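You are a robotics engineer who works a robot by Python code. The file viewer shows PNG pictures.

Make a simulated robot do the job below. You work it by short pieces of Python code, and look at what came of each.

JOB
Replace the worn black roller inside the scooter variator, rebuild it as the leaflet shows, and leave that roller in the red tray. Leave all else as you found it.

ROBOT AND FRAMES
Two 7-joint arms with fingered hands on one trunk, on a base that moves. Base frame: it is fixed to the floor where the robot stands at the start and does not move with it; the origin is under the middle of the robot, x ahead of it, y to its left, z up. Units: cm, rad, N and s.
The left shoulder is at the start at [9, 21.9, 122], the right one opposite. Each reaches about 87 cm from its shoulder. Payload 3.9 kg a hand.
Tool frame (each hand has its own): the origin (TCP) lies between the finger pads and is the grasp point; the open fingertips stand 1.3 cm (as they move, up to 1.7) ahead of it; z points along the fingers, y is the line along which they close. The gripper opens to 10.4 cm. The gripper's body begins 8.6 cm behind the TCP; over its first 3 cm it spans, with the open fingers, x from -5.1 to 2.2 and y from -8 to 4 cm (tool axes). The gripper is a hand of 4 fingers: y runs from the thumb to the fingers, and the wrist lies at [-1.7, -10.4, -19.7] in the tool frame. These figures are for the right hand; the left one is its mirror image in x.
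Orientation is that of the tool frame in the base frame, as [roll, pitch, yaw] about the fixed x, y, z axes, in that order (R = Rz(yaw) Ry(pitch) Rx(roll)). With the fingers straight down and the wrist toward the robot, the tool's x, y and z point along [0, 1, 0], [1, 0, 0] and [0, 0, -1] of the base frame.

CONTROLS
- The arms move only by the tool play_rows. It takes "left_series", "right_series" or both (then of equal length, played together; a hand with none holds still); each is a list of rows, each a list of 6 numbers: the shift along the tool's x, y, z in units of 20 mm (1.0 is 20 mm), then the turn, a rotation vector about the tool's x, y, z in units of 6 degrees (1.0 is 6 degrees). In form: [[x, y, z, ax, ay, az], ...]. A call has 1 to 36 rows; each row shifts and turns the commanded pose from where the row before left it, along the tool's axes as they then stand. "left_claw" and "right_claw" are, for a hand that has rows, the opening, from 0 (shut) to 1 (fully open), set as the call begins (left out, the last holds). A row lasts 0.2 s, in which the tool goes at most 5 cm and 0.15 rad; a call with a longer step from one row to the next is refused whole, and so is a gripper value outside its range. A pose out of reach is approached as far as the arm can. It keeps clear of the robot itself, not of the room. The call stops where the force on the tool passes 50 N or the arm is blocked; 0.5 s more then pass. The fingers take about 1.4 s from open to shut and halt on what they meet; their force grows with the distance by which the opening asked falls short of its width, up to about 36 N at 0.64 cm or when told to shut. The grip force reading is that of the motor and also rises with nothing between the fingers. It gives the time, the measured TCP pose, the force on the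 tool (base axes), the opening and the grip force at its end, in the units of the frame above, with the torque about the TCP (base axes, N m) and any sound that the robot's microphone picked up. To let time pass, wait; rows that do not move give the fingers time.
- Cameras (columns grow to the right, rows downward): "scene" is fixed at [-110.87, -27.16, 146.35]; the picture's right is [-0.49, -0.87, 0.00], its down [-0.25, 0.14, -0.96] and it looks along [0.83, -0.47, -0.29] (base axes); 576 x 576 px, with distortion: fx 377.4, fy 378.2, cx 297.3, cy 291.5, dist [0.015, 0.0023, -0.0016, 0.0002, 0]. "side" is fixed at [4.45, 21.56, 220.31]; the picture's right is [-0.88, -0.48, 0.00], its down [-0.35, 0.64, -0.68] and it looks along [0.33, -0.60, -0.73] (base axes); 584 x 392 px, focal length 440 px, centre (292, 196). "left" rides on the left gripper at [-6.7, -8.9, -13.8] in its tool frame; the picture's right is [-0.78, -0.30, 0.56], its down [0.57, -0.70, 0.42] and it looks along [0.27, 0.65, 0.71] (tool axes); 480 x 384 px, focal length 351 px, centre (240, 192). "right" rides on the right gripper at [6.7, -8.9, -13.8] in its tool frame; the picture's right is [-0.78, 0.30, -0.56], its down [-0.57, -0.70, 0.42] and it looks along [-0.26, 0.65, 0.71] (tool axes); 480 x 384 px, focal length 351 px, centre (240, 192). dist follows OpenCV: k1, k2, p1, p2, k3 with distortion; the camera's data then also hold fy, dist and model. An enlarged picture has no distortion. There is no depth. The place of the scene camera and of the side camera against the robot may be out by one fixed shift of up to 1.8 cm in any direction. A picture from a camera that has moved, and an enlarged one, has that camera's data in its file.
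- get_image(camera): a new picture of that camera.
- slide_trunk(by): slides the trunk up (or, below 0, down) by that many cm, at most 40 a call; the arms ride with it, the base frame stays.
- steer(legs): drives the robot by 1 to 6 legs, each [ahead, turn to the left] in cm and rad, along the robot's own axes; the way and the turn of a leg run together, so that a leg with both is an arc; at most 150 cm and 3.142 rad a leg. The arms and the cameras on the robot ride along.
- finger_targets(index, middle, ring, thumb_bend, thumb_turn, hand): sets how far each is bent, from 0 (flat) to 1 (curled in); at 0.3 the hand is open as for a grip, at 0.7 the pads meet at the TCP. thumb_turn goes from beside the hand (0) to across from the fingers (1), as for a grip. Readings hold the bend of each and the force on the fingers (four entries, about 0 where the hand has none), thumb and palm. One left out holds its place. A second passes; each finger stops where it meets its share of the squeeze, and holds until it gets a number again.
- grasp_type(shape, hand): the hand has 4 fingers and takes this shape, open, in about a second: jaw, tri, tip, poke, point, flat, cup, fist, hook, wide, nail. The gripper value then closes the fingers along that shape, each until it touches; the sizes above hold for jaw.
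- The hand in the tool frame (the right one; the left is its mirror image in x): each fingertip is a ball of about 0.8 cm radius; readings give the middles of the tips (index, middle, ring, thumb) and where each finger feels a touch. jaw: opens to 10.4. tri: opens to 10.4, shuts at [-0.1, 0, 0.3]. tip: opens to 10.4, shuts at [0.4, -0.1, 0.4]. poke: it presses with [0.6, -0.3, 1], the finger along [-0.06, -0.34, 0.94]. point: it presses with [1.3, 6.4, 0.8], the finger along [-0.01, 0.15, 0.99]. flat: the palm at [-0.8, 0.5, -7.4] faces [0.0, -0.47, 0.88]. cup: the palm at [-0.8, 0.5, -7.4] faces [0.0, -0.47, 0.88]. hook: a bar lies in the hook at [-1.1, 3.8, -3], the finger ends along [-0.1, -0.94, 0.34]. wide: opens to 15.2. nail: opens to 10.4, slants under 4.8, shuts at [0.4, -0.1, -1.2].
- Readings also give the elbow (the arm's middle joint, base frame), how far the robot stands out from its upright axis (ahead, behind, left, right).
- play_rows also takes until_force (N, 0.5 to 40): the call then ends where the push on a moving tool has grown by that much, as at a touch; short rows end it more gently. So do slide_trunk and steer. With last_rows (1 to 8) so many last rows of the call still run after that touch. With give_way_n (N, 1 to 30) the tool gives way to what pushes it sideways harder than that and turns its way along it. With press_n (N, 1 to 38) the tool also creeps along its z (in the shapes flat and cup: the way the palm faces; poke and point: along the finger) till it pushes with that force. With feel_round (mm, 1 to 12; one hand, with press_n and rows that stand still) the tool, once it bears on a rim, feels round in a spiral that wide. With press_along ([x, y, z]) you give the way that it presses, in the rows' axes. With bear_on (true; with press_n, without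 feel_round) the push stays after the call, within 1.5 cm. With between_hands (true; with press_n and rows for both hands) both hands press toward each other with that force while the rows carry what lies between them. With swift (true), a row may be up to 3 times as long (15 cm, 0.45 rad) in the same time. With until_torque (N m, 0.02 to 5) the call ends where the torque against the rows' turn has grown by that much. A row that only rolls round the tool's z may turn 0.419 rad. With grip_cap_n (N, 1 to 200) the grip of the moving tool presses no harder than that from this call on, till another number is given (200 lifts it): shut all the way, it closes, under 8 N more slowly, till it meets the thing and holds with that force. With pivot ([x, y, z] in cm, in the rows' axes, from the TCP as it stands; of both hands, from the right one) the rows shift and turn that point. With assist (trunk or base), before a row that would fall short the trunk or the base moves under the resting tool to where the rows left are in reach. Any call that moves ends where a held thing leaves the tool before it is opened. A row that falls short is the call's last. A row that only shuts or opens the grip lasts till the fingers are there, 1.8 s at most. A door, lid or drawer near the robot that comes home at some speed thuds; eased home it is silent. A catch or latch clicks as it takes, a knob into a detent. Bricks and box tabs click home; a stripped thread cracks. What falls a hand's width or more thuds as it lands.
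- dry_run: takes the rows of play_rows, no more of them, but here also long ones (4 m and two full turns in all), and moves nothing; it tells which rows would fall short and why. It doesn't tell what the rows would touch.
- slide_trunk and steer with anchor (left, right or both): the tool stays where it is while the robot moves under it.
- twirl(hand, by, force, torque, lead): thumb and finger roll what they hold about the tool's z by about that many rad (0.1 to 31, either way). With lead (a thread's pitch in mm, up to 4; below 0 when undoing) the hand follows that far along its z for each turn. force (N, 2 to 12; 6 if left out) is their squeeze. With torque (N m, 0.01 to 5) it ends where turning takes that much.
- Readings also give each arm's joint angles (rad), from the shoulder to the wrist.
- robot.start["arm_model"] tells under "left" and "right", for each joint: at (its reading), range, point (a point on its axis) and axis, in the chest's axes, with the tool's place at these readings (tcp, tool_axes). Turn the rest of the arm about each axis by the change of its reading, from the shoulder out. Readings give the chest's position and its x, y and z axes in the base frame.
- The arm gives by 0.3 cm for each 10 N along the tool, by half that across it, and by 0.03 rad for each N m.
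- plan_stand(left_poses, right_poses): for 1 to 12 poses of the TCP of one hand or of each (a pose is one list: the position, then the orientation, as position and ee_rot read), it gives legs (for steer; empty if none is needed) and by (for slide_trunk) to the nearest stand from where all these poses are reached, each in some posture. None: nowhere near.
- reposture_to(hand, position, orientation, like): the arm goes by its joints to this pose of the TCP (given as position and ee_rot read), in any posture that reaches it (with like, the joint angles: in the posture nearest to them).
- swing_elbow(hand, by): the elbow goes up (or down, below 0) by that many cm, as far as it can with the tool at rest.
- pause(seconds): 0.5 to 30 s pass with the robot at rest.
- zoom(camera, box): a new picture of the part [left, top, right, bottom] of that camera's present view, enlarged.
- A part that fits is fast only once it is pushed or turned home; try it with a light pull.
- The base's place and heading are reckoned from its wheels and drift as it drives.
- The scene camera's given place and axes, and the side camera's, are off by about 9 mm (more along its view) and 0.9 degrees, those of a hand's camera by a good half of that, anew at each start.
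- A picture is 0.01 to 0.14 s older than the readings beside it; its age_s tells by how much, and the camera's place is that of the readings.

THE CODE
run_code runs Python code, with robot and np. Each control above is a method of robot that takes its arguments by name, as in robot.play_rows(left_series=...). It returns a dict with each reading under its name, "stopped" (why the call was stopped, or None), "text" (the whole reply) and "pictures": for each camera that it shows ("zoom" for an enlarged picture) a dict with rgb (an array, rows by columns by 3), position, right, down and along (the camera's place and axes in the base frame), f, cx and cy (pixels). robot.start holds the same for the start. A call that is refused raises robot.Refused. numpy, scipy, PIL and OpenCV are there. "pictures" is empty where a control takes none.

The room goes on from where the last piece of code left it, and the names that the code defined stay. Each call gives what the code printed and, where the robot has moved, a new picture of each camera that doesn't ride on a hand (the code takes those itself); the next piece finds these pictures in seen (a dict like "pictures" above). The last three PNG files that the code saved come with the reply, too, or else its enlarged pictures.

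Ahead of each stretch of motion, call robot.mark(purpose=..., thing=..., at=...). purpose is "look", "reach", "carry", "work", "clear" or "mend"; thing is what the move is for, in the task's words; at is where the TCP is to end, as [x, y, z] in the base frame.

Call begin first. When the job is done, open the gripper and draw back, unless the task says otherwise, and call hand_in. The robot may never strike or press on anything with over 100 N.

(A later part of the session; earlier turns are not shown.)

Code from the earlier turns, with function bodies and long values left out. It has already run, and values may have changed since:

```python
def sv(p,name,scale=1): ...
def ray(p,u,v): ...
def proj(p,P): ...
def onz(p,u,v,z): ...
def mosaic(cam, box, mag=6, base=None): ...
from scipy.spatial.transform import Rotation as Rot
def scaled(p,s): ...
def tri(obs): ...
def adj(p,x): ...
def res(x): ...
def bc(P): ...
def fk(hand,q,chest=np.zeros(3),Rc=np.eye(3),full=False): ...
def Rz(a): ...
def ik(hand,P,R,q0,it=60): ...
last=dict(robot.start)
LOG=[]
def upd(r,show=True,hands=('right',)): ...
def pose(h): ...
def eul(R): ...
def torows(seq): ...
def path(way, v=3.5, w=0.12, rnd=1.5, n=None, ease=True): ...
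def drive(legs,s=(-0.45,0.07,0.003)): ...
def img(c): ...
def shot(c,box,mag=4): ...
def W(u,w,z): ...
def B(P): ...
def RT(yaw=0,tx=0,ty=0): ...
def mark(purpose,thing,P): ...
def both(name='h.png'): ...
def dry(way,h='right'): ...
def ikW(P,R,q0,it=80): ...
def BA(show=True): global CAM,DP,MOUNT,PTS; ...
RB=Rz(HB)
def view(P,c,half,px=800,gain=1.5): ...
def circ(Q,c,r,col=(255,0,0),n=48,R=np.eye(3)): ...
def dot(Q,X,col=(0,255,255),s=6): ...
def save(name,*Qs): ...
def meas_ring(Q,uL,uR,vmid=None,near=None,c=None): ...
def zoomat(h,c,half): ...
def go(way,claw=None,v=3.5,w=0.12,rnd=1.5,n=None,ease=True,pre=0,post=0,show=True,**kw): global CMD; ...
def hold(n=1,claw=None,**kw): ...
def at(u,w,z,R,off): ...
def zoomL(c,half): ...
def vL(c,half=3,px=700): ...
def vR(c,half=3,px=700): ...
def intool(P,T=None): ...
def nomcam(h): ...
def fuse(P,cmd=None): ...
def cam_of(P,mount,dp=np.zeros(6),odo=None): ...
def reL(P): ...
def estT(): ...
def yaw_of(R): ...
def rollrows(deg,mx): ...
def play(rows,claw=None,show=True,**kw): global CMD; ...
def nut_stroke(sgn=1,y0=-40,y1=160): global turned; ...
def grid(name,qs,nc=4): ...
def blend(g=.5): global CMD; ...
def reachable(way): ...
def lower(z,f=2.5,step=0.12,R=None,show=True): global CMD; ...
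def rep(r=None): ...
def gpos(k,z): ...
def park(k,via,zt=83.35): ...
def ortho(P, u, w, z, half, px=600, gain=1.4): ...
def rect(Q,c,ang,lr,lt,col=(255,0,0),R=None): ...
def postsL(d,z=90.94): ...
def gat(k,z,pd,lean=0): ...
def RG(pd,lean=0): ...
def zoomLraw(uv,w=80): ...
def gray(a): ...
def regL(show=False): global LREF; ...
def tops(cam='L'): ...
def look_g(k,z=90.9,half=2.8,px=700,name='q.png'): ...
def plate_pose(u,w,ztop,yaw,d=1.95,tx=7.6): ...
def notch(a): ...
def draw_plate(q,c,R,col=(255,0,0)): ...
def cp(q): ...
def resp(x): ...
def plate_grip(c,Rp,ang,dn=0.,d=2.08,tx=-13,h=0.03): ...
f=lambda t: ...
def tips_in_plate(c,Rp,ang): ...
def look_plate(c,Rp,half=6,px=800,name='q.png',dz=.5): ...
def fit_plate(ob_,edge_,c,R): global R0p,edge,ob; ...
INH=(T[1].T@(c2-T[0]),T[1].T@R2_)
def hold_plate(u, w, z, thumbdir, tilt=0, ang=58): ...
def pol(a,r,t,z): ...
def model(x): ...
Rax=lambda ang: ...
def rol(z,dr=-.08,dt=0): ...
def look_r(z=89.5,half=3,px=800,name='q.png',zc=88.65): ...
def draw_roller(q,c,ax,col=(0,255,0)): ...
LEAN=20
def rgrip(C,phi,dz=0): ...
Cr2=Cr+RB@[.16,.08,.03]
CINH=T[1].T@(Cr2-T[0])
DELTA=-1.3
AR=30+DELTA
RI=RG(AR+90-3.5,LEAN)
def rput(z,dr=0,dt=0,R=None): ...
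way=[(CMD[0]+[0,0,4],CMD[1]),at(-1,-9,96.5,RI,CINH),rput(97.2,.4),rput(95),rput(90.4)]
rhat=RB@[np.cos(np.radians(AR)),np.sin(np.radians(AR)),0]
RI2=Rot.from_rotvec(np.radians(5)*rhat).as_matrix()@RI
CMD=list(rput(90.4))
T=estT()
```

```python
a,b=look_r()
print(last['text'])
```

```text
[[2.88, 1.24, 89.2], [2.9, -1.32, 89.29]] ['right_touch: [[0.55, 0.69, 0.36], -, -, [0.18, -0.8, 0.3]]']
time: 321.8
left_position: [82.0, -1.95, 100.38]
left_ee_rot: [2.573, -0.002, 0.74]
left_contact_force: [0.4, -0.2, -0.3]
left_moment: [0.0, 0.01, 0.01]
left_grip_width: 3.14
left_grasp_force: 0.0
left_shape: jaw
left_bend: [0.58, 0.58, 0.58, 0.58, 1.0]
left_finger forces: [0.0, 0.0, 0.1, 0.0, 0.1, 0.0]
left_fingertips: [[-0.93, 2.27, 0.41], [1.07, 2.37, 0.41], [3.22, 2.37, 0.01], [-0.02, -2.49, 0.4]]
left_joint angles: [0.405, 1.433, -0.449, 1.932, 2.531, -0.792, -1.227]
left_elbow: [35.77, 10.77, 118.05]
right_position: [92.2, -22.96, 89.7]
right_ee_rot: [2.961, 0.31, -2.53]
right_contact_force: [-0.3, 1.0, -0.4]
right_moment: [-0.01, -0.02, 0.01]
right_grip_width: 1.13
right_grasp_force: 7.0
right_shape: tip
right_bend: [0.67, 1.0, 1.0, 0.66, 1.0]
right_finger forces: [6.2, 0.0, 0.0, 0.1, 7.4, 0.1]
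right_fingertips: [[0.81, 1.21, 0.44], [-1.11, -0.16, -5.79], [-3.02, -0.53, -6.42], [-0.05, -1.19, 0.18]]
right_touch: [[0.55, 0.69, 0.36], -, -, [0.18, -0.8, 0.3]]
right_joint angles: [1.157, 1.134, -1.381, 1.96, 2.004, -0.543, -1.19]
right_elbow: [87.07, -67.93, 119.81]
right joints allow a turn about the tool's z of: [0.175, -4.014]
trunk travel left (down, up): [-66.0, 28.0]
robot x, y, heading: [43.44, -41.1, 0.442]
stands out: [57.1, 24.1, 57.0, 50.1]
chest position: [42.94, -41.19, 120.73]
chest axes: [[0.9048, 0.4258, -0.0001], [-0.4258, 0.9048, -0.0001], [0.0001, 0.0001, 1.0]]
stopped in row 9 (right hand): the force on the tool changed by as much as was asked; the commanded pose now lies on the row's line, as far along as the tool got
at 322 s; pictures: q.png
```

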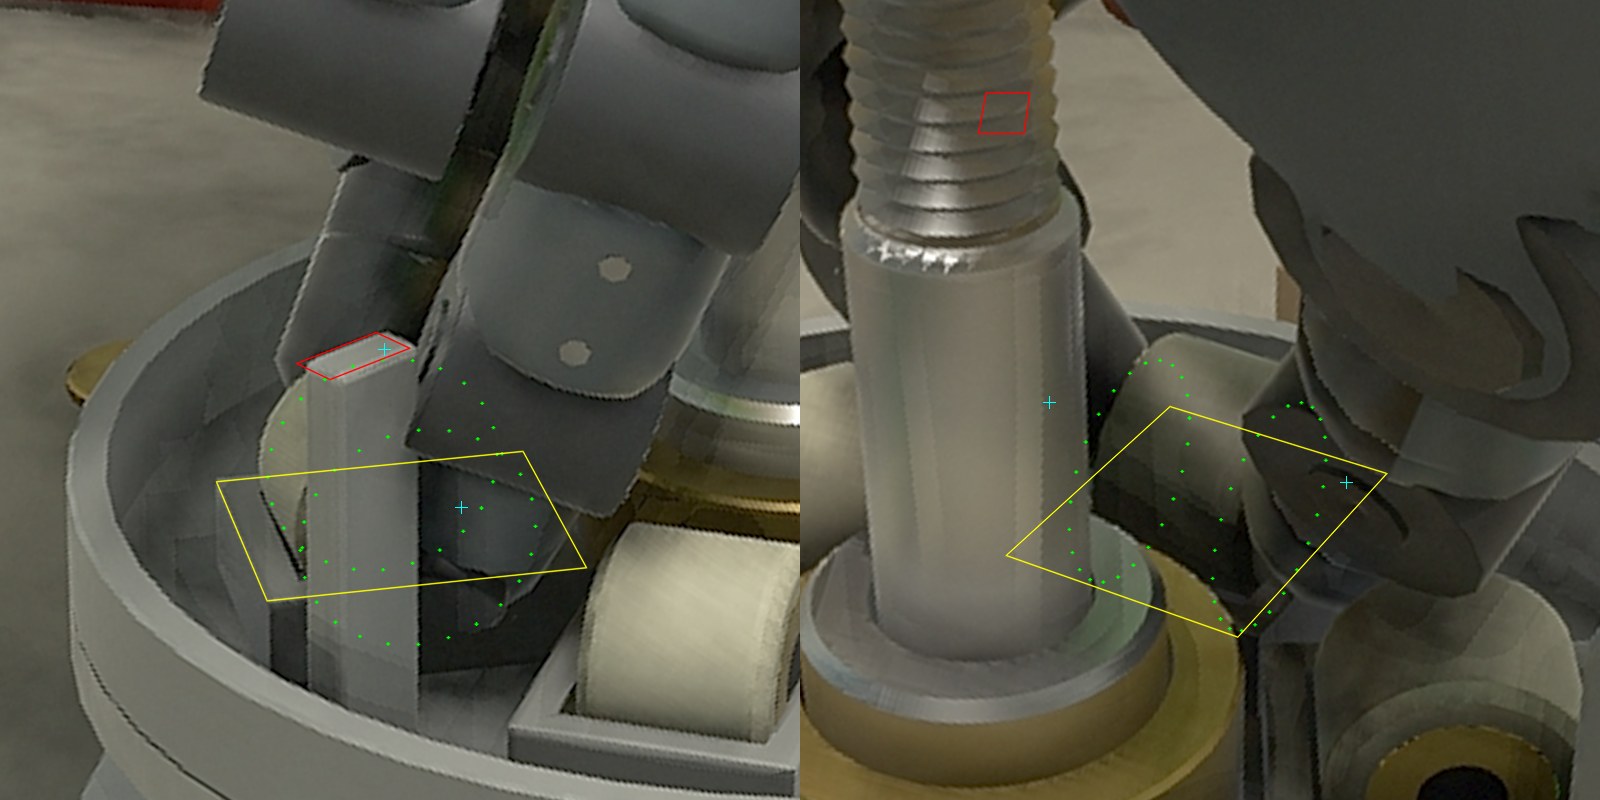

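```python
P,R=CMD
Pup=P+np.array([0,0,8.0])
mark('clear','new roller',Pup)
r=play([[0.]*6],claw=0.162)
a,b=look_r(name='q0.png')
```

```text
t 322.8 stop: - | TCP [ 2.67  1.44 89.7 ] cmd [ 2.86  1.34 89.7 ] dR [ 0.001 -0.     0.001] F [ 0.5 -0.2  0.3] M [-0.02, 0.0, 0.04] w 1.8 g 0.1 [1.3, 0.1, 0.0, 0.0, 3.1, 0.0] tips [[0.77, 1.44, 0.32], [-1.11, -0.16, -5.79], [-0.15, -1.43, 0.28]]
[[2.84, 1.61, 89.42], [2.86, -1.4, 89.24]] ['right_touch: [[0.4, 1.92, 0.5], -, -, [0.22, -2.0, -0.09]]']
at 323 s; pictures: scene, side, q0.png
```

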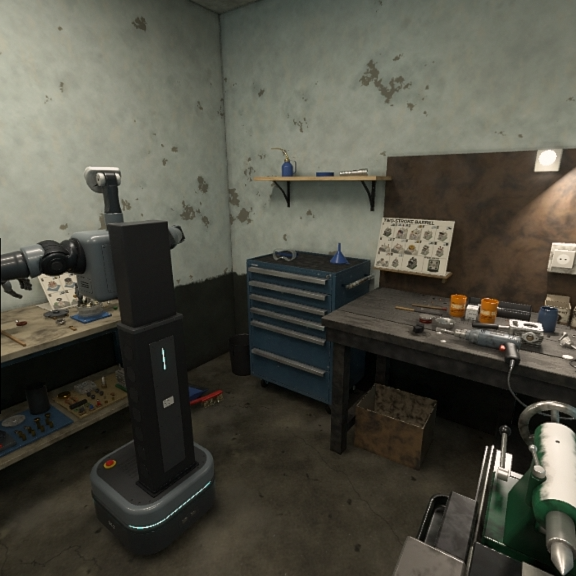

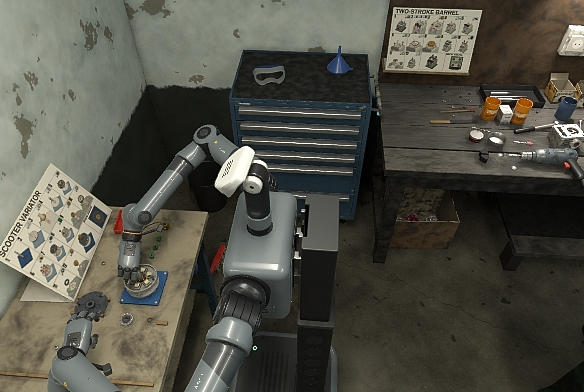

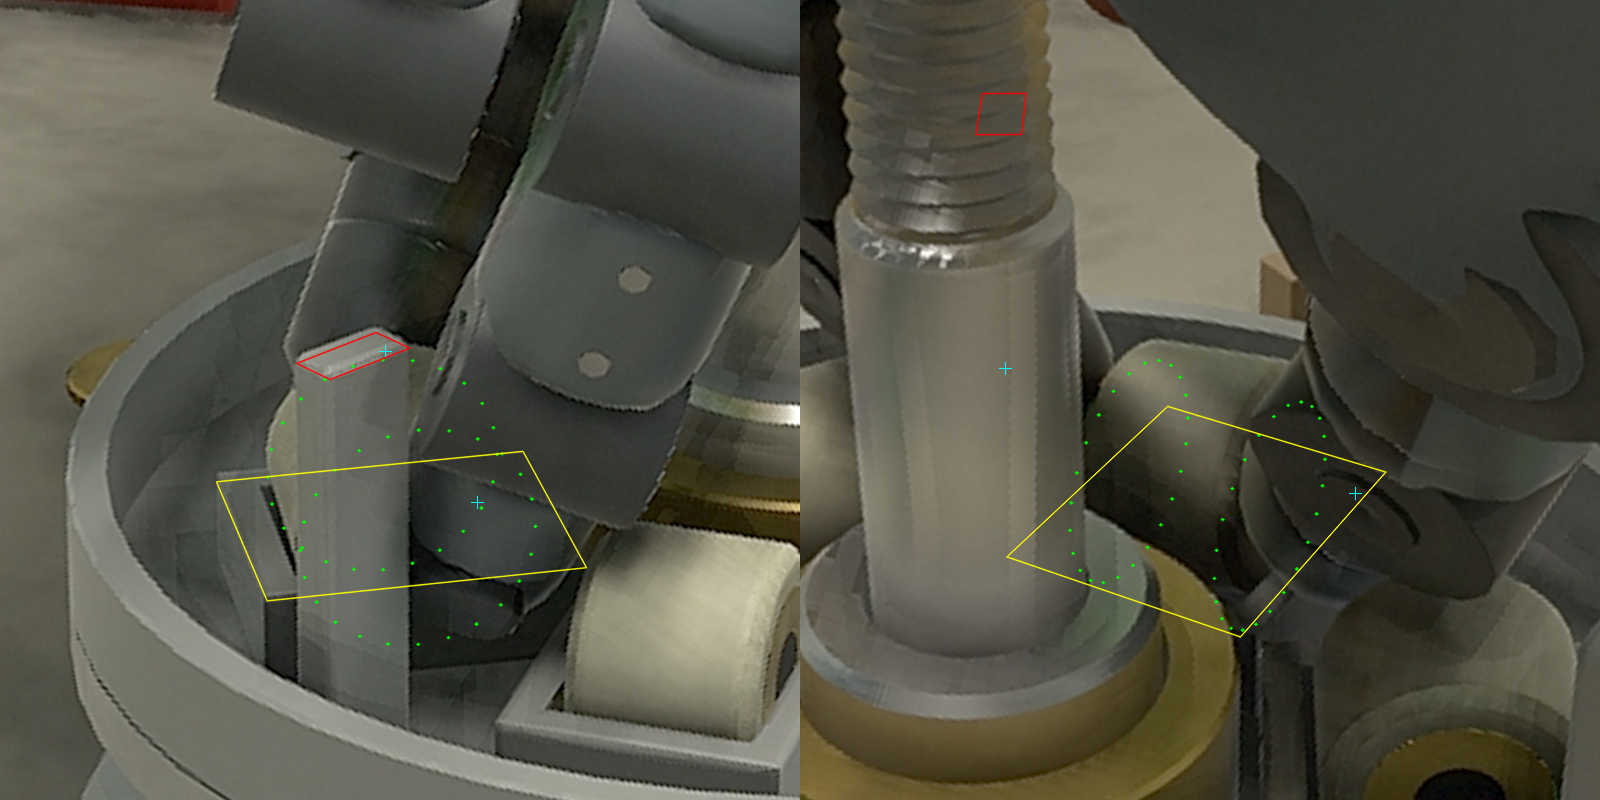

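```python
P,R=CMD
r=go([(P+[0,0,1.5],R)],v=0.6,ease=False,n=3,show=False) if False else None
rows=[[float(a) for a in np.r_[R.T@[0,0,d]/2,0,0,0]] for d in (0.3,0.5,0.8,1.2,1.6,1.8,1.4,0.6)]
r=play(rows)
regL()
a=vL(W(0,0,89),6,800);b=vR(W(0,0,89),6,800)
save('q.png',a,b)
qs=postsL(DELTA,91.0);save('p.png',*qs)
```

```text
t 324.9 stop: - | TCP [ 2.76  1.44 97.89] cmd [ 2.86  1.34 97.9 ] dR [ 0.002  0.    -0.   ] F [ 0.5 -0.4  0.3] M [-0.01, 0.02, -0.01] w 1.55 g 0.2 [0.1, 0.0, 0.1, 0.0, 0.0, 0.0] tips [[0.88, 1.41, 0.53], [-1.1, -0.25, -4.65], [0.05, -1.72, 0.38]]
at 325 s; pictures: scene, side, q.png, p.png
```

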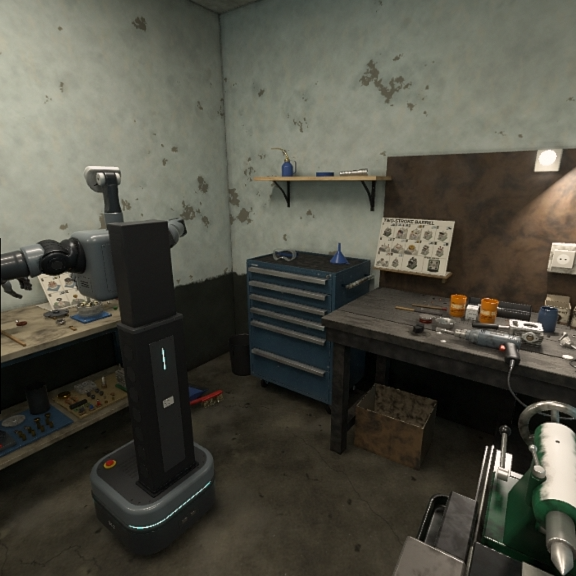

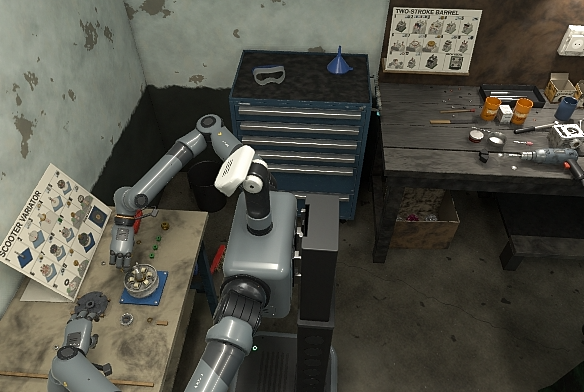

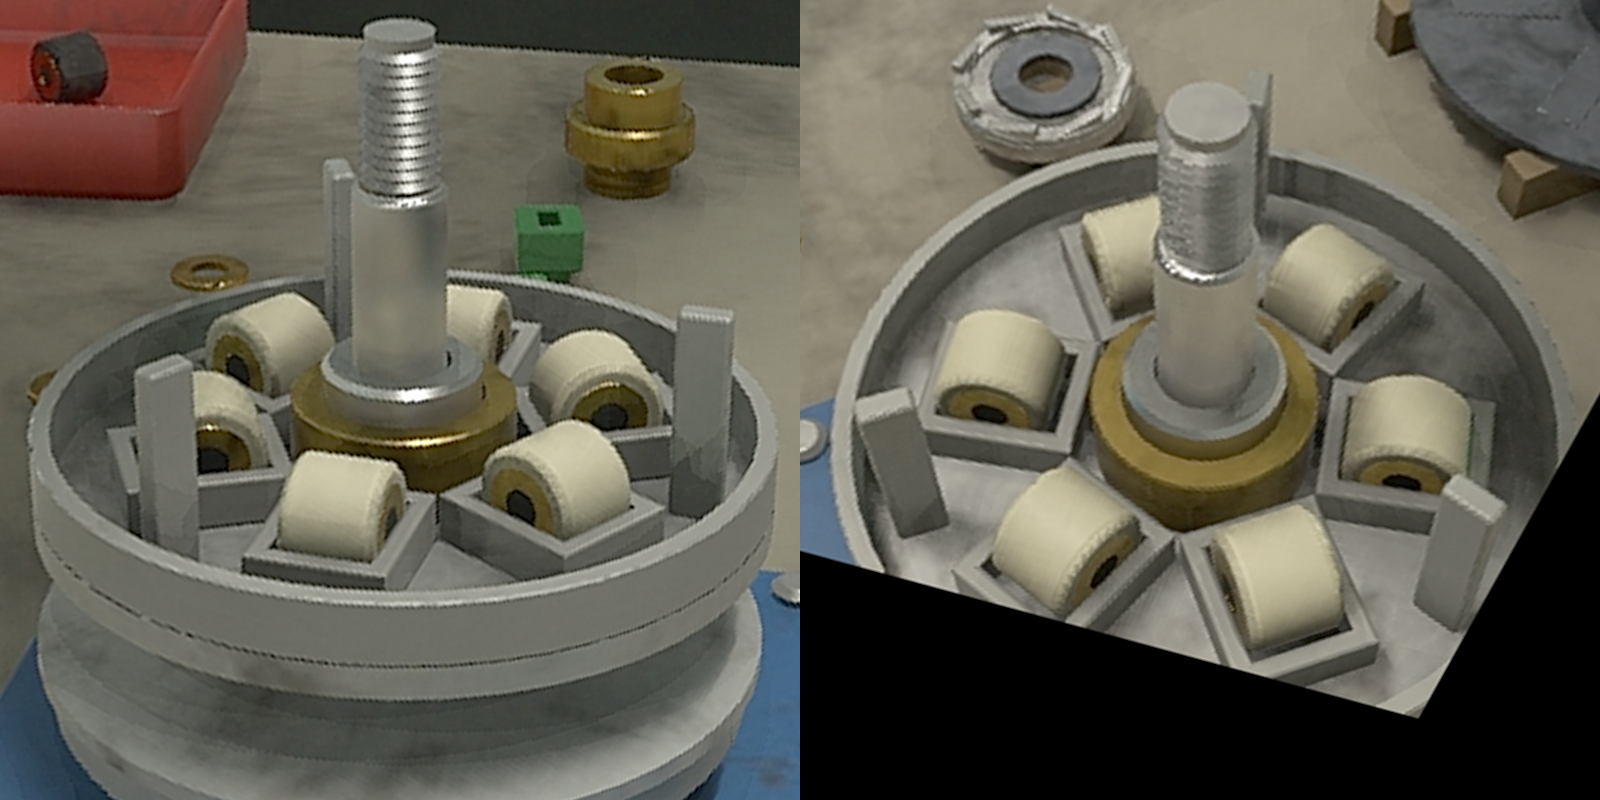

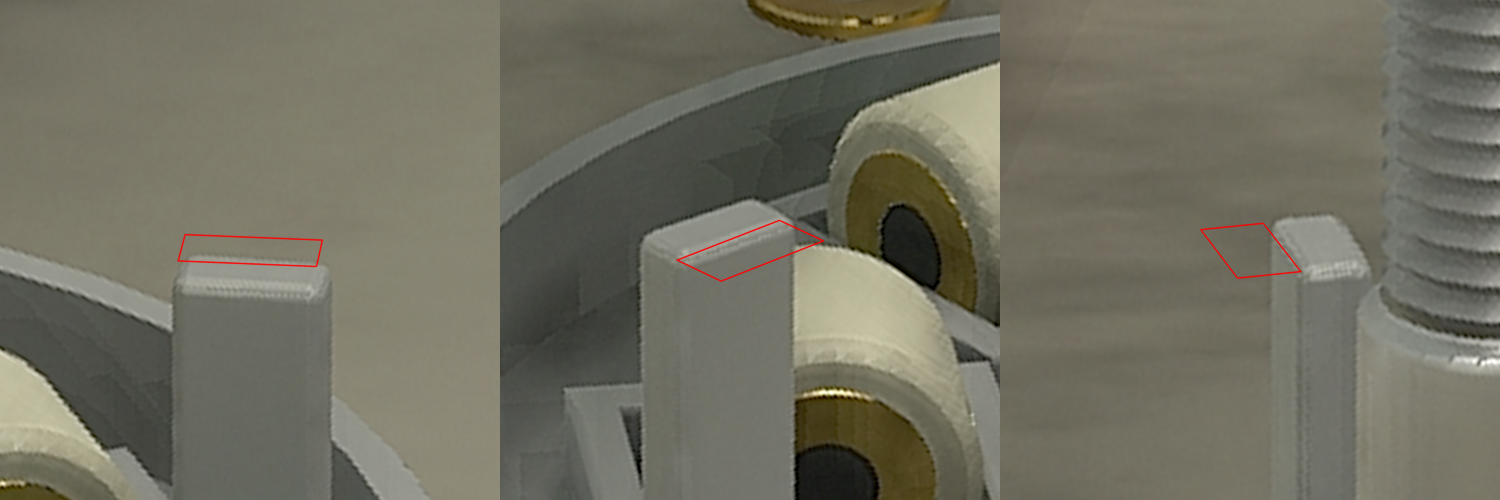

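```python
DELTA=-5.7
qs=postsL(DELTA,91.0);save('p.png',*qs)
cP=W(15.3,9.0,83.6);RP0=RB@Rz(122)
a=vL(cP,7,800);b=vR(cP,7,800);RAWP=(cp(a),cp(b))
for q in(a,b):draw_plate(q,cP,RP0)
save('q.png',a,b)
print(INH, B(CMD[0]), np.round(RB.T@CMD[1],2))
```

```text
(array([-0.18102165,  1.6281138 ,  0.5421813 ]), array([[ 0.84615537, -0.53263572,  0.04594594],
       [-0.49850349, -0.75287126,  0.43100128],
       [-0.1949753 , -0.38663167, -0.90256682]])) [ 2.85657085  1.33997439 97.9       ] [[-0.94 -0.21  0.27]
 [-0.15  0.96  0.23]
 [-0.31  0.17 -0.94]]
at 325 s; pictures: p.png, q.png
```

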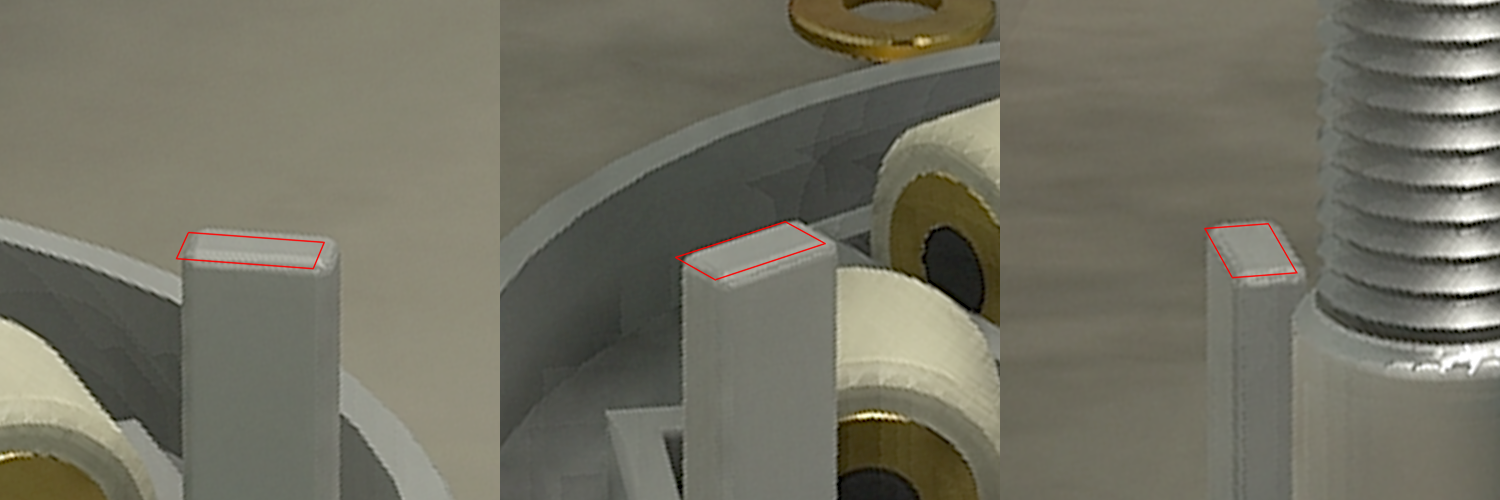

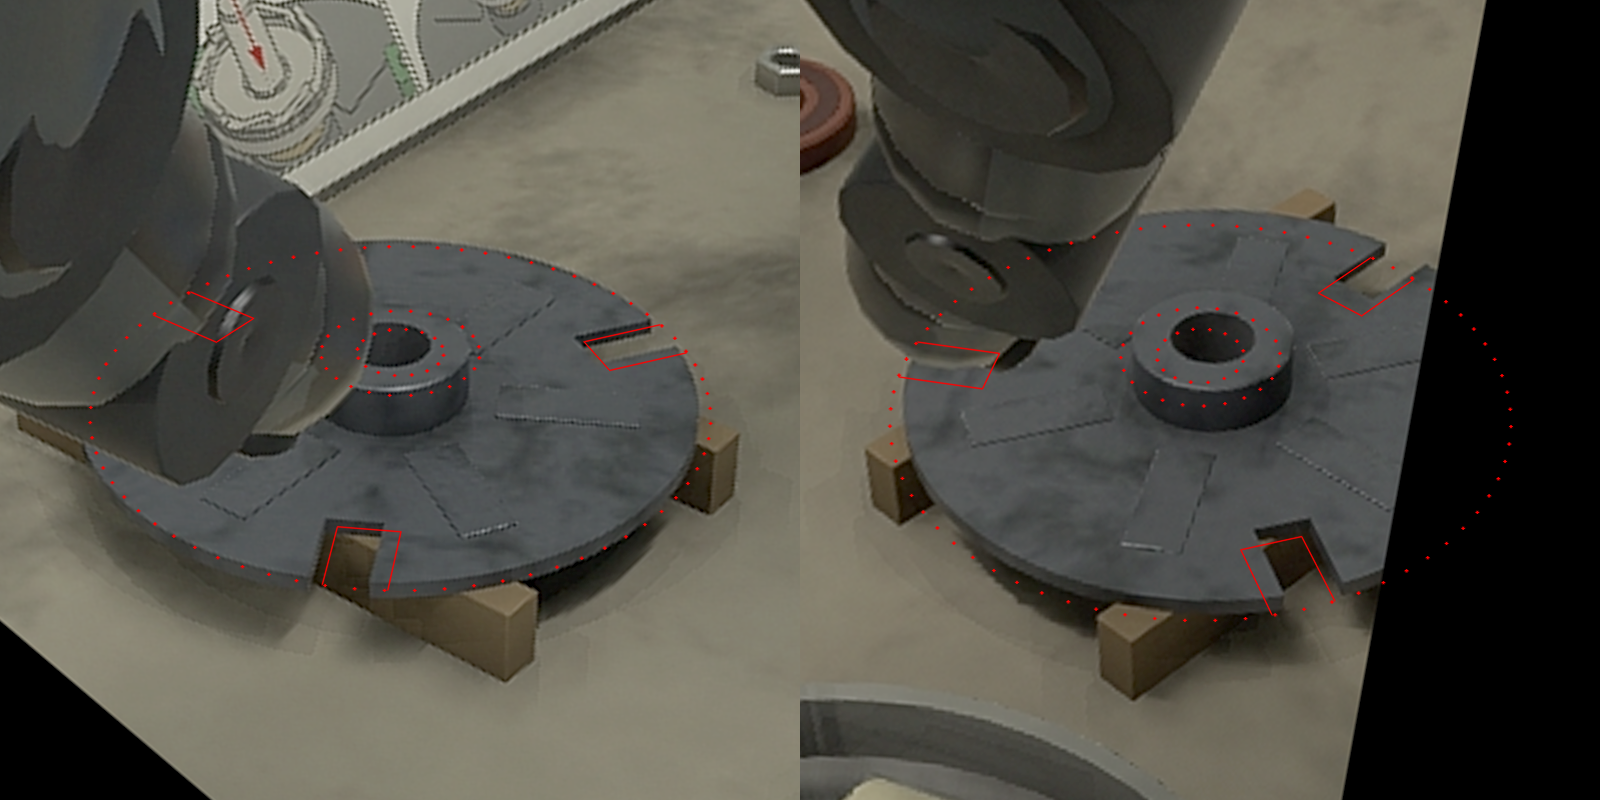

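```python
a,b=RAWP
n0,n1,n2=notch(0),notch(120),notch(240)
ob_=[(a,[0,0,1],np.array([392,345.])),(a,n0[0],np.array([383,523.])),(a,n0[1],np.array([327,520.])),(a,n0[2],np.array([371,588.])),(a,n0[3],np.array([313,577.])),
 (a,n1[0],np.array([576,337.])),(a,n1[2],np.array([652,318.])),(a,n1[3],np.array([680,346.])),
 (b,[0,0,1],np.array([413,336.])),(b,n1[1],np.array([455,528.])),(b,n1[0],np.array([511,518.])),(b,n1[3],np.array([483,596.])),(b,n1[2],np.array([544,583.])),
 (b,n2[0],np.array([535,281.])),(b,n2[2],np.array([585,242.])),(b,n2[3],np.array([630,265.]))]
PC5,PR5=fit_plate(ob_,[],cP,RP0)
print(B(PC5),Rot.from_matrix(RB.T@PR5).as_euler('xyz',degrees=True))
qa,qb=cp(a),cp(b)
for q in(qa,qb):draw_plate(q,PC5,PR5)
save('q.png',qa,qb)
for l_ in LOG[-45:]:
    if l_ and 'right_shape: tri' in l_:
        print([x for x in l_.split('\n') if x.startswith(('time','right_grip_width','right_finger','right_touch','right_bend','right_contact_force'))])
```

```text
res [ -3.  -5.   3.   1.  -4.  -1.   0.  -3.  -7.   2.  -1. -10.  -0.  -8.  -3.  -6.  -2.   7.  -4.   8.   1.   3.  -2.   4.   0.   2.  -3.  -1.   1.   2.  -2.
  -1.]
[15.57685624  8.95213494 83.72152048] [ -0.30588817   2.11120148 121.20305339]
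['time: 235.3', 'right_contact_force: [0.0, -1.2, -0.9]', 'right_grip_width: 10.14', 'right_bend: [0.3, 0.3, 0.92, 0.3, 0.98]', 'right_finger forces: [0.1, 0.0, 0.0, 0.0, 0.1, 0.1]', 'right_fingertips: [[1.18, 6.0, 0.21], [-1.09, 6.02, 0.42], [-2.96, -0.73, -4.92], [-0.01, -5.94, 0.09]]']
['time: 237.5', 'right_contact_force: [-0.4, -0.6, -0.3]', 'right_grip_width: 8.1', 'right_bend: [0.39, 0.39, 0.95, 0.39, 0.99]', 'right_finger forces: [0.1, 0.0, 0.0, 0.0, 0.0, 0.0]', 'right_fingertips: [[1.12, 4.77, 0.36], [-1.17, 4.79, 0.45], [-3.02, -0.71, -5.34], [-0.05, -4.88, 0.34]]']
['time: 238.4', 'right_contact_force: [0.4, -0.6, 0.0]', 'right_grip_width: 8.1', 'right_bend: [0.39, 0.39, 0.95, 0.39, 0.99]', 'right_finger forces: [0.0, 0.1, 0.0, 0.1, 0.0, 0.1]', 'right_fingertips: [[1.12, 4.77, 0.36], [-1.17, 4.79, 0.45], [-3.02, -0.71, -5.34], [-0.05, -4.88, 0.34]]']
['time: 239.9', 'right_contact_force: [-0.5, -0.9, -0.7]', 'right_grip_width: 6.3', 'right_bend: [0.45, 0.46, 0.96, 0.46, 1.0]', 'right_finger forces: [2.8, 3.6, 0.1, 0.0, 6.9, 0.0]', 'right_fingertips: [[1.0, 4.04, 0.49], [-1.19, 4.02, 0.29], [-3.03, -0.7, -5.5], [-0.05, -3.93, 0.28]]', 'right_touch: [[0.93, 3.39, 0.44], [-1.07, 3.44, 0.4], -, [0.13, -3.32, 0.2]]']
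['time: 241.6', 'right_contact_force: [-0.8, 0.6, -2.6]', 'right_grip_width: 6.2', 'right_bend: [0.46, 0.46, 1.0, 0.47, 1.0]', 'right_finger forces: [5.4, 6.2, 0.0, 0.0, 12.3, 0.0]', 'right_fingertips: [[1.03, 3.85, 0.28], [-1.09, 3.88, 0.4], [-2.96, -0.47, -6.31], [-0.05, -3.93, 0.28]]', 'right_touch: [[0.9, 3.43, 0.48], [-1.05, 3.28, 0.41], -, [0.03, -3.33, 0.26]]']
['time: 244.2', 'right_contact_force: [-0.4, -0.2, -2.2]', 'right_grip_width: 6.2', 'right_bend: [0.46, 0.46, 1.0, 0.47, 1.0]', 'right_finger forces: [5.5, 6.0, 0.0, 0.0, 11.7, 0.1]', 'right_fingertips: [[1.03, 3.85, 0.28], [-1.09, 3.88, 0.4], [-2.96, -0.47, -6.31], [-0.05, -3.93, 0.28]]', 'right_touch: [[0.89, 3.43, 0.51], [-1.12, 3.46, 0.51], -, [-0.07, -3.31, 0.21]]']
['time: 245.4', 'right_contact_force: [0.0, -0.6, -0.3]', 'right_grip_width: 2.84', 'right_bend: [0.63, 0.64, 1.0, 0.63, 1.0]', 'right_finger forces: [0.0, 0.0, 0.1, 0.0, 0.0, 0.0]', 'right_fingertips: [[0.88, 1.91, 0.33], [-1.09, 1.82, 0.14], [-3.01, -0.4, -6.35], [0.15, -1.0, -0.18]]']
['time: 248.6', 'right_contact_force: [-0.2, 0.4, -0.8]', 'right_grip_width: 0.01', 'right_bend: [0.7, 0.71, 1.0, 0.7, 1.0]', 'right_finger forces: [0.0, 0.1, 0.0, 0.1, 0.0, 0.1]', 'right_fingertips: [[0.72, 0.58, 0.43], [-1.09, 0.5, 0.31], [-2.95, -0.52, -6.44], [-0.1, -0.34, 0.22]]']
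['time: 253.7', 'right_contact_force: [0.0, -0.2, 0.0]', 'right_grip_width: 8.34', 'right_bend: [0.38, 0.38, 0.95, 0.39, 0.99]', 'right_finger forces: [0.1, 0.0, 0.0, 0.1, 0.0, 0.0]', 'right_fingertips: [[1.1, 4.89, 0.36], [-1.04, 4.91, 0.38], [-3.0, -0.66, -5.34], [0.05, -4.96, 0.33]]']
['time: 255.7', 'right_contact_force: [0.2, 0.0, 0.2]', 'right_grip_width: 7.77', 'right_bend: [0.4, 0.4, 0.95, 0.41, 0.99]', 'right_finger forces: [0.0, 0.1, 0.1, 0.0, 0.1, 0.1]', 'right_fingertips: [[1.13, 4.67, 0.45], [-1.03, 4.7, 0.46], [-3.0, -0.66, -5.34], [0.0, -4.8, 0.28]]']
['time: 256.6', 'right_contact_force: [0.4, -1.2, -0.4]', 'right_grip_width: 7.77', 'right_bend: [0.4, 0.4, 0.95, 0.41, 0.99]', 'right_finger forces: [0.0, 0.0, 0.0, 0.1, 0.1, 0.0]', 'right_fingertips: [[1.13, 4.67, 0.45], [-1.03, 4.7, 0.46], [-3.0, -0.66, -5.34], [0.0, -4.8, 0.28]]']
['time: 258.3', 'right_contact_force: [0.0, 1.5, 1.6]', 'right_grip_width: 5.43', 'right_bend: [0.48, 0.48, 0.97, 0.51, 1.0]', 'right_finger forces: [5.0, 7.5, 0.0, 0.0, 9.0, 0.0]', 'right_fingertips: [[1.07, 3.59, 0.45], [-1.14, 3.6, 0.31], [-2.92, -0.71, -5.72], [-0.06, -3.09, 0.29]]', 'right_touch: [[0.69, 3.26, 0.19], [-1.18, 3.33, 0.55], -, [-0.01, -3.18, -1.39]]']
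['time: 260.4', 'right_contact_force: [0.4, -0.2, -2.2]', 'right_grip_width: 5.13', 'right_bend: [0.5, 0.49, 1.0, 0.51, 1.0]', 'right_finger forces: [8.5, 10.0, 0.0, 0.0, 15.8, 0.0]', 'right_fingertips: [[0.95, 3.46, 0.45], [-1.14, 3.64, 0.41], [-3.0, -0.39, -6.45], [-0.16, -3.12, 0.21]]', 'right_touch: [[0.66, 3.13, 0.24], [-0.88, 3.15, 0.15], -, [-0.02, -3.17, -1.53]]']
['time: 265.5', 'right_contact_force: [0.1, -0.2, -1.3]', 'right_grip_width: 5.17', 'right_bend: [0.49, 0.49, 1.0, 0.51, 1.0]', 'right_finger forces: [8.2, 10.1, 0.1, 0.1, 16.5, 0.1]', 'right_fingertips: [[0.95, 3.46, 0.45], [-1.14, 3.52, 0.39], [-3.0, -0.39, -6.45], [0.05, -3.17, 0.18]]', 'right_touch: [[0.63, 3.17, 0.19], [-0.91, 3.1, 0.23], -, [-0.04, -3.24, -1.62]]']
['time: 268.1', 'right_contact_force: [0.4, -0.5, -2.3]', 'right_grip_width: 5.09', 'right_bend: [0.5, 0.49, 1.0, 0.51, 1.0]', 'right_finger forces: [9.1, 9.7, 0.0, 0.1, 17.1, 0.0]', 'right_fingertips: [[0.95, 3.46, 0.45], [-1.14, 3.52, 0.39], [-3.0, -0.39, -6.45], [-0.11, -3.12, 0.19]]', 'right_touch: [[0.73, 3.08, 0.2], [-0.8, 3.15, 0.22], -, [-0.02, -3.18, -1.59]]']
at 325 s; pictures: q.png
```

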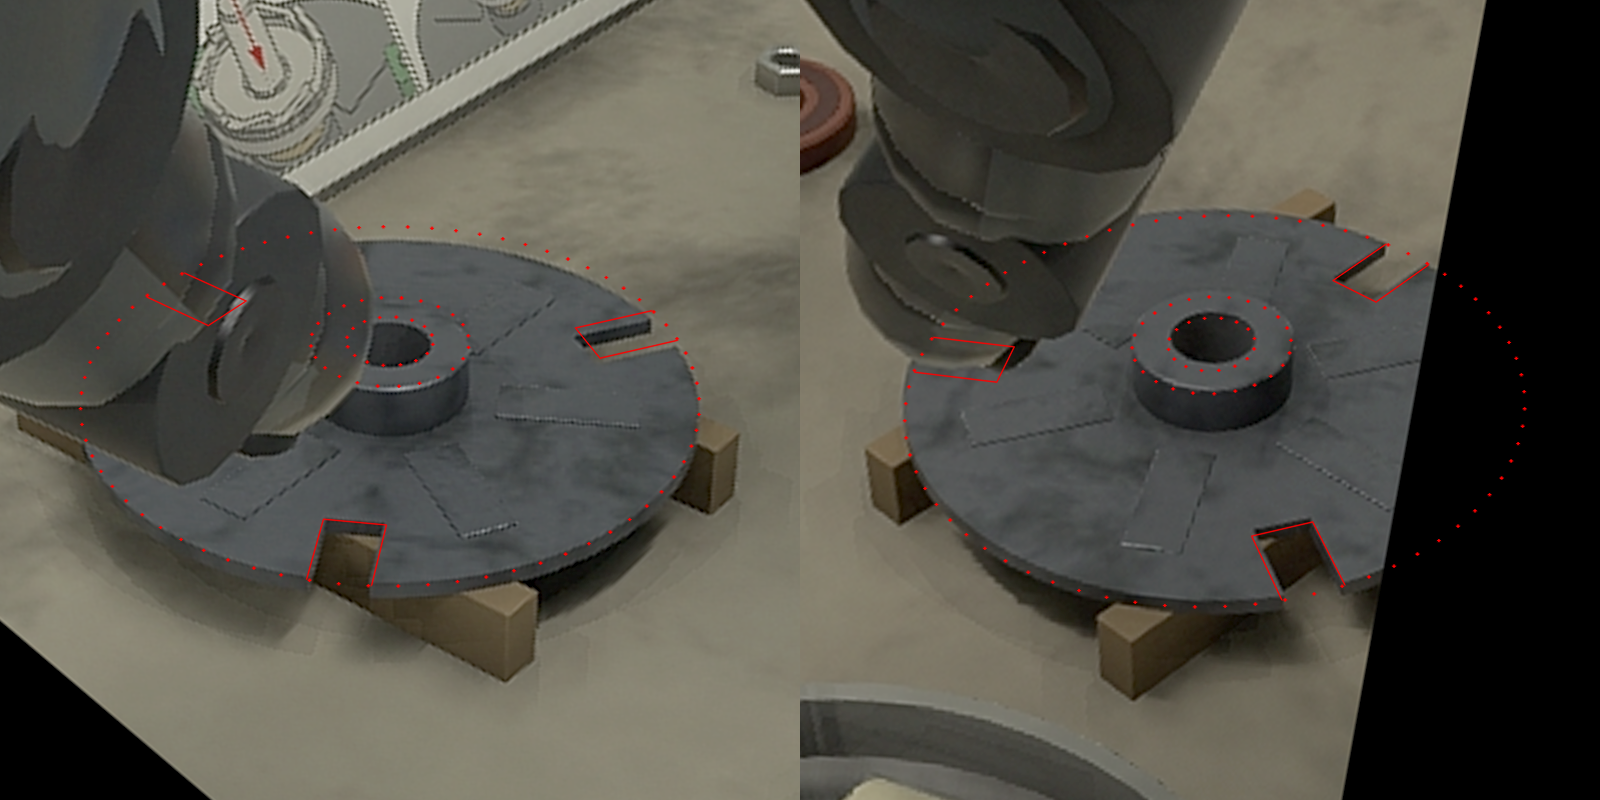

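```python
PC5=W(15.52,8.97,83.62);PR5=RB@Rz(121.2)
gp=plate_grip(PC5,PR5,59,dn=0.12,d=2.0,tx=-10)
pre=(gp[0]+[0,0,2.0],gp[1])
P,R=CMD
Rm_=Rot.from_rotvec(0.75*Rot.from_matrix(gp[1]@R.T).as_rotvec()).as_matrix()@R
way=[(W(12.5,8,95),Rm_),(gp[0]+[0,0,6],gp[1]),pre]
print(B(gp[0]),reachable(way+[gp]))
for td in (234.3,):
    Ta=hold_plate(0,0,97,td,0,59);Tb=hold_plate(0,0,91,td,0,59)
    print(td,B(Ta[0]),reachable(way+[gp,(gp[0]+[0,0,15],gp[1]),Ta,Tb]), 'cam',B(Tb[0]+Tb[1]@[6.7,-8.9,-13.8]),'wrist',B(Tb[0]+Tb[1]@[-1.7,-10.4,-19.7]))
```

```text
[13.4625341   9.01281836 84.09498656] True
234.3 [-1.17661799 -1.24674797 96.79595294] True cam [-14.62397627  -8.63715455  99.72330154] wrist [-10.07794875 -16.92208212 104.015998  ]
at 325 s; pictures: scene, side
```

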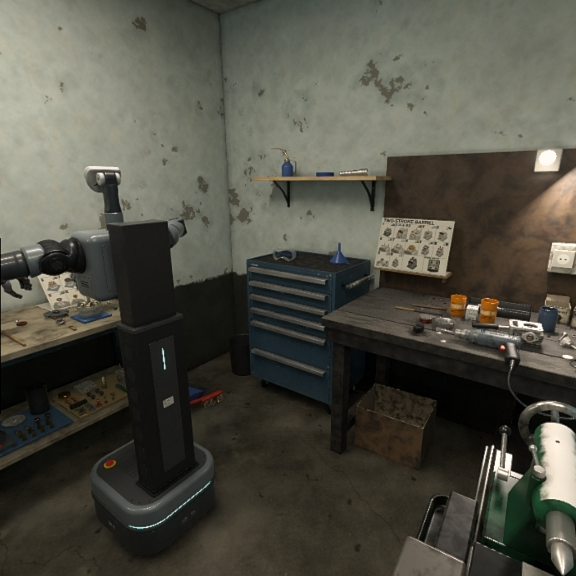

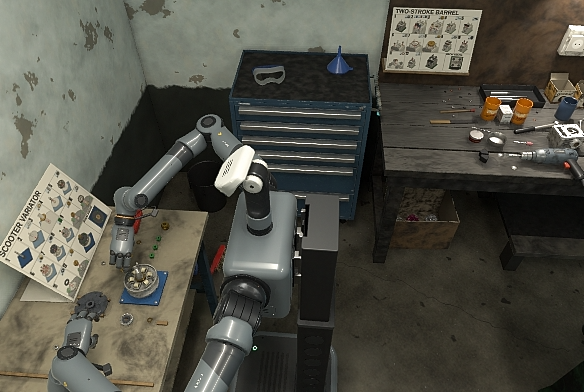

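```python
mark('reach','ramp plate',gp[0])
upd(robot.grasp_type(shape='tri',hand='right'),False)
r=go(way,claw=0.76,v=3.5,w=0.13,rnd=2.5)
raw=look_plate(PC5,PR5,half=7)
tips_in_plate(PC5,PR5,59)
```

```text
t 329.6 stop: - | TCP [13.4   9.1  85.93] cmd [13.46  9.01 86.09] dR [ 0.    -0.     0.004] F [ 0.6  0.3 -0.3] M [-0.02, 0.01, 0.0] w 7.91 g 0.1 [0.0, 0.0, 0.0, 0.1, 0.1, 0.0] tips [[1.04, 4.7, 0.4], [-1.24, 4.69, 0.34], [0.0, -4.72, 0.31]]
[[-2.57, -1.2, 2.73], [-2.56, 1.08, 2.79], [6.72, -0.12, 1.18]] []
at 330 s; pictures: scene, side, q.png
```

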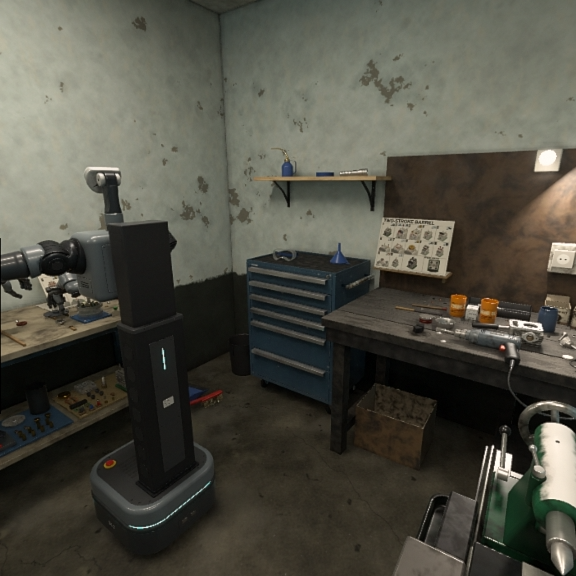

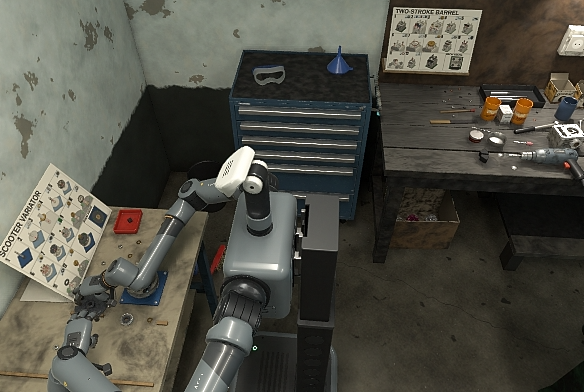

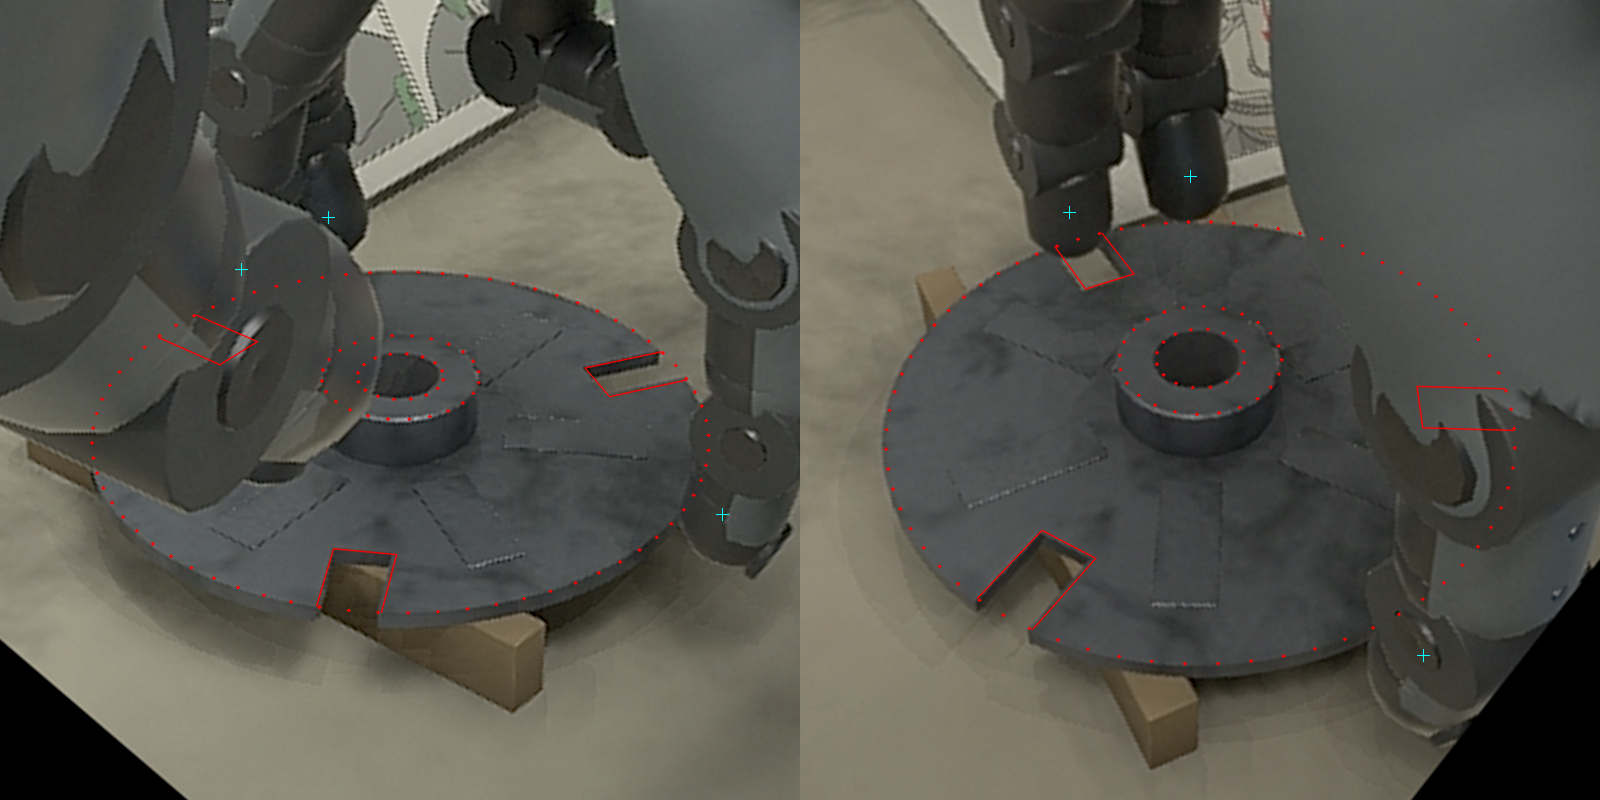

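```python
r=lower(84.15,f=2.5,step=0.3)
raw=look_plate(PC5,PR5,half=7)
tips_in_plate(PC5,PR5,59)
```

```text
t 331.4 stop: - | TCP [13.43  9.08 84.14] cmd [13.46  9.01 84.15] dR [0.    0.    0.005] F [-1.1 -0.   0.5] M [0.0, -0.02, 0.02] w 7.91 g 0.0 [0.0, 0.1, 0.0, 0.1, 0.0, 0.0] tips [[1.04, 4.7, 0.4], [-1.24, 4.69, 0.34], [0.0, -4.72, 0.31]]
regL [-0.001 -0.006  0.027 -0.001 -0.001  0.   ] [('C', 0.92), ('W3', 0.99)] [ 0.1  0.  -0.1 -0.1]
[[-2.6, -1.18, 0.94], [-2.59, 1.1, 1.0], [6.69, -0.1, -0.6]] []
at 331 s; pictures: scene, side, q.png
```

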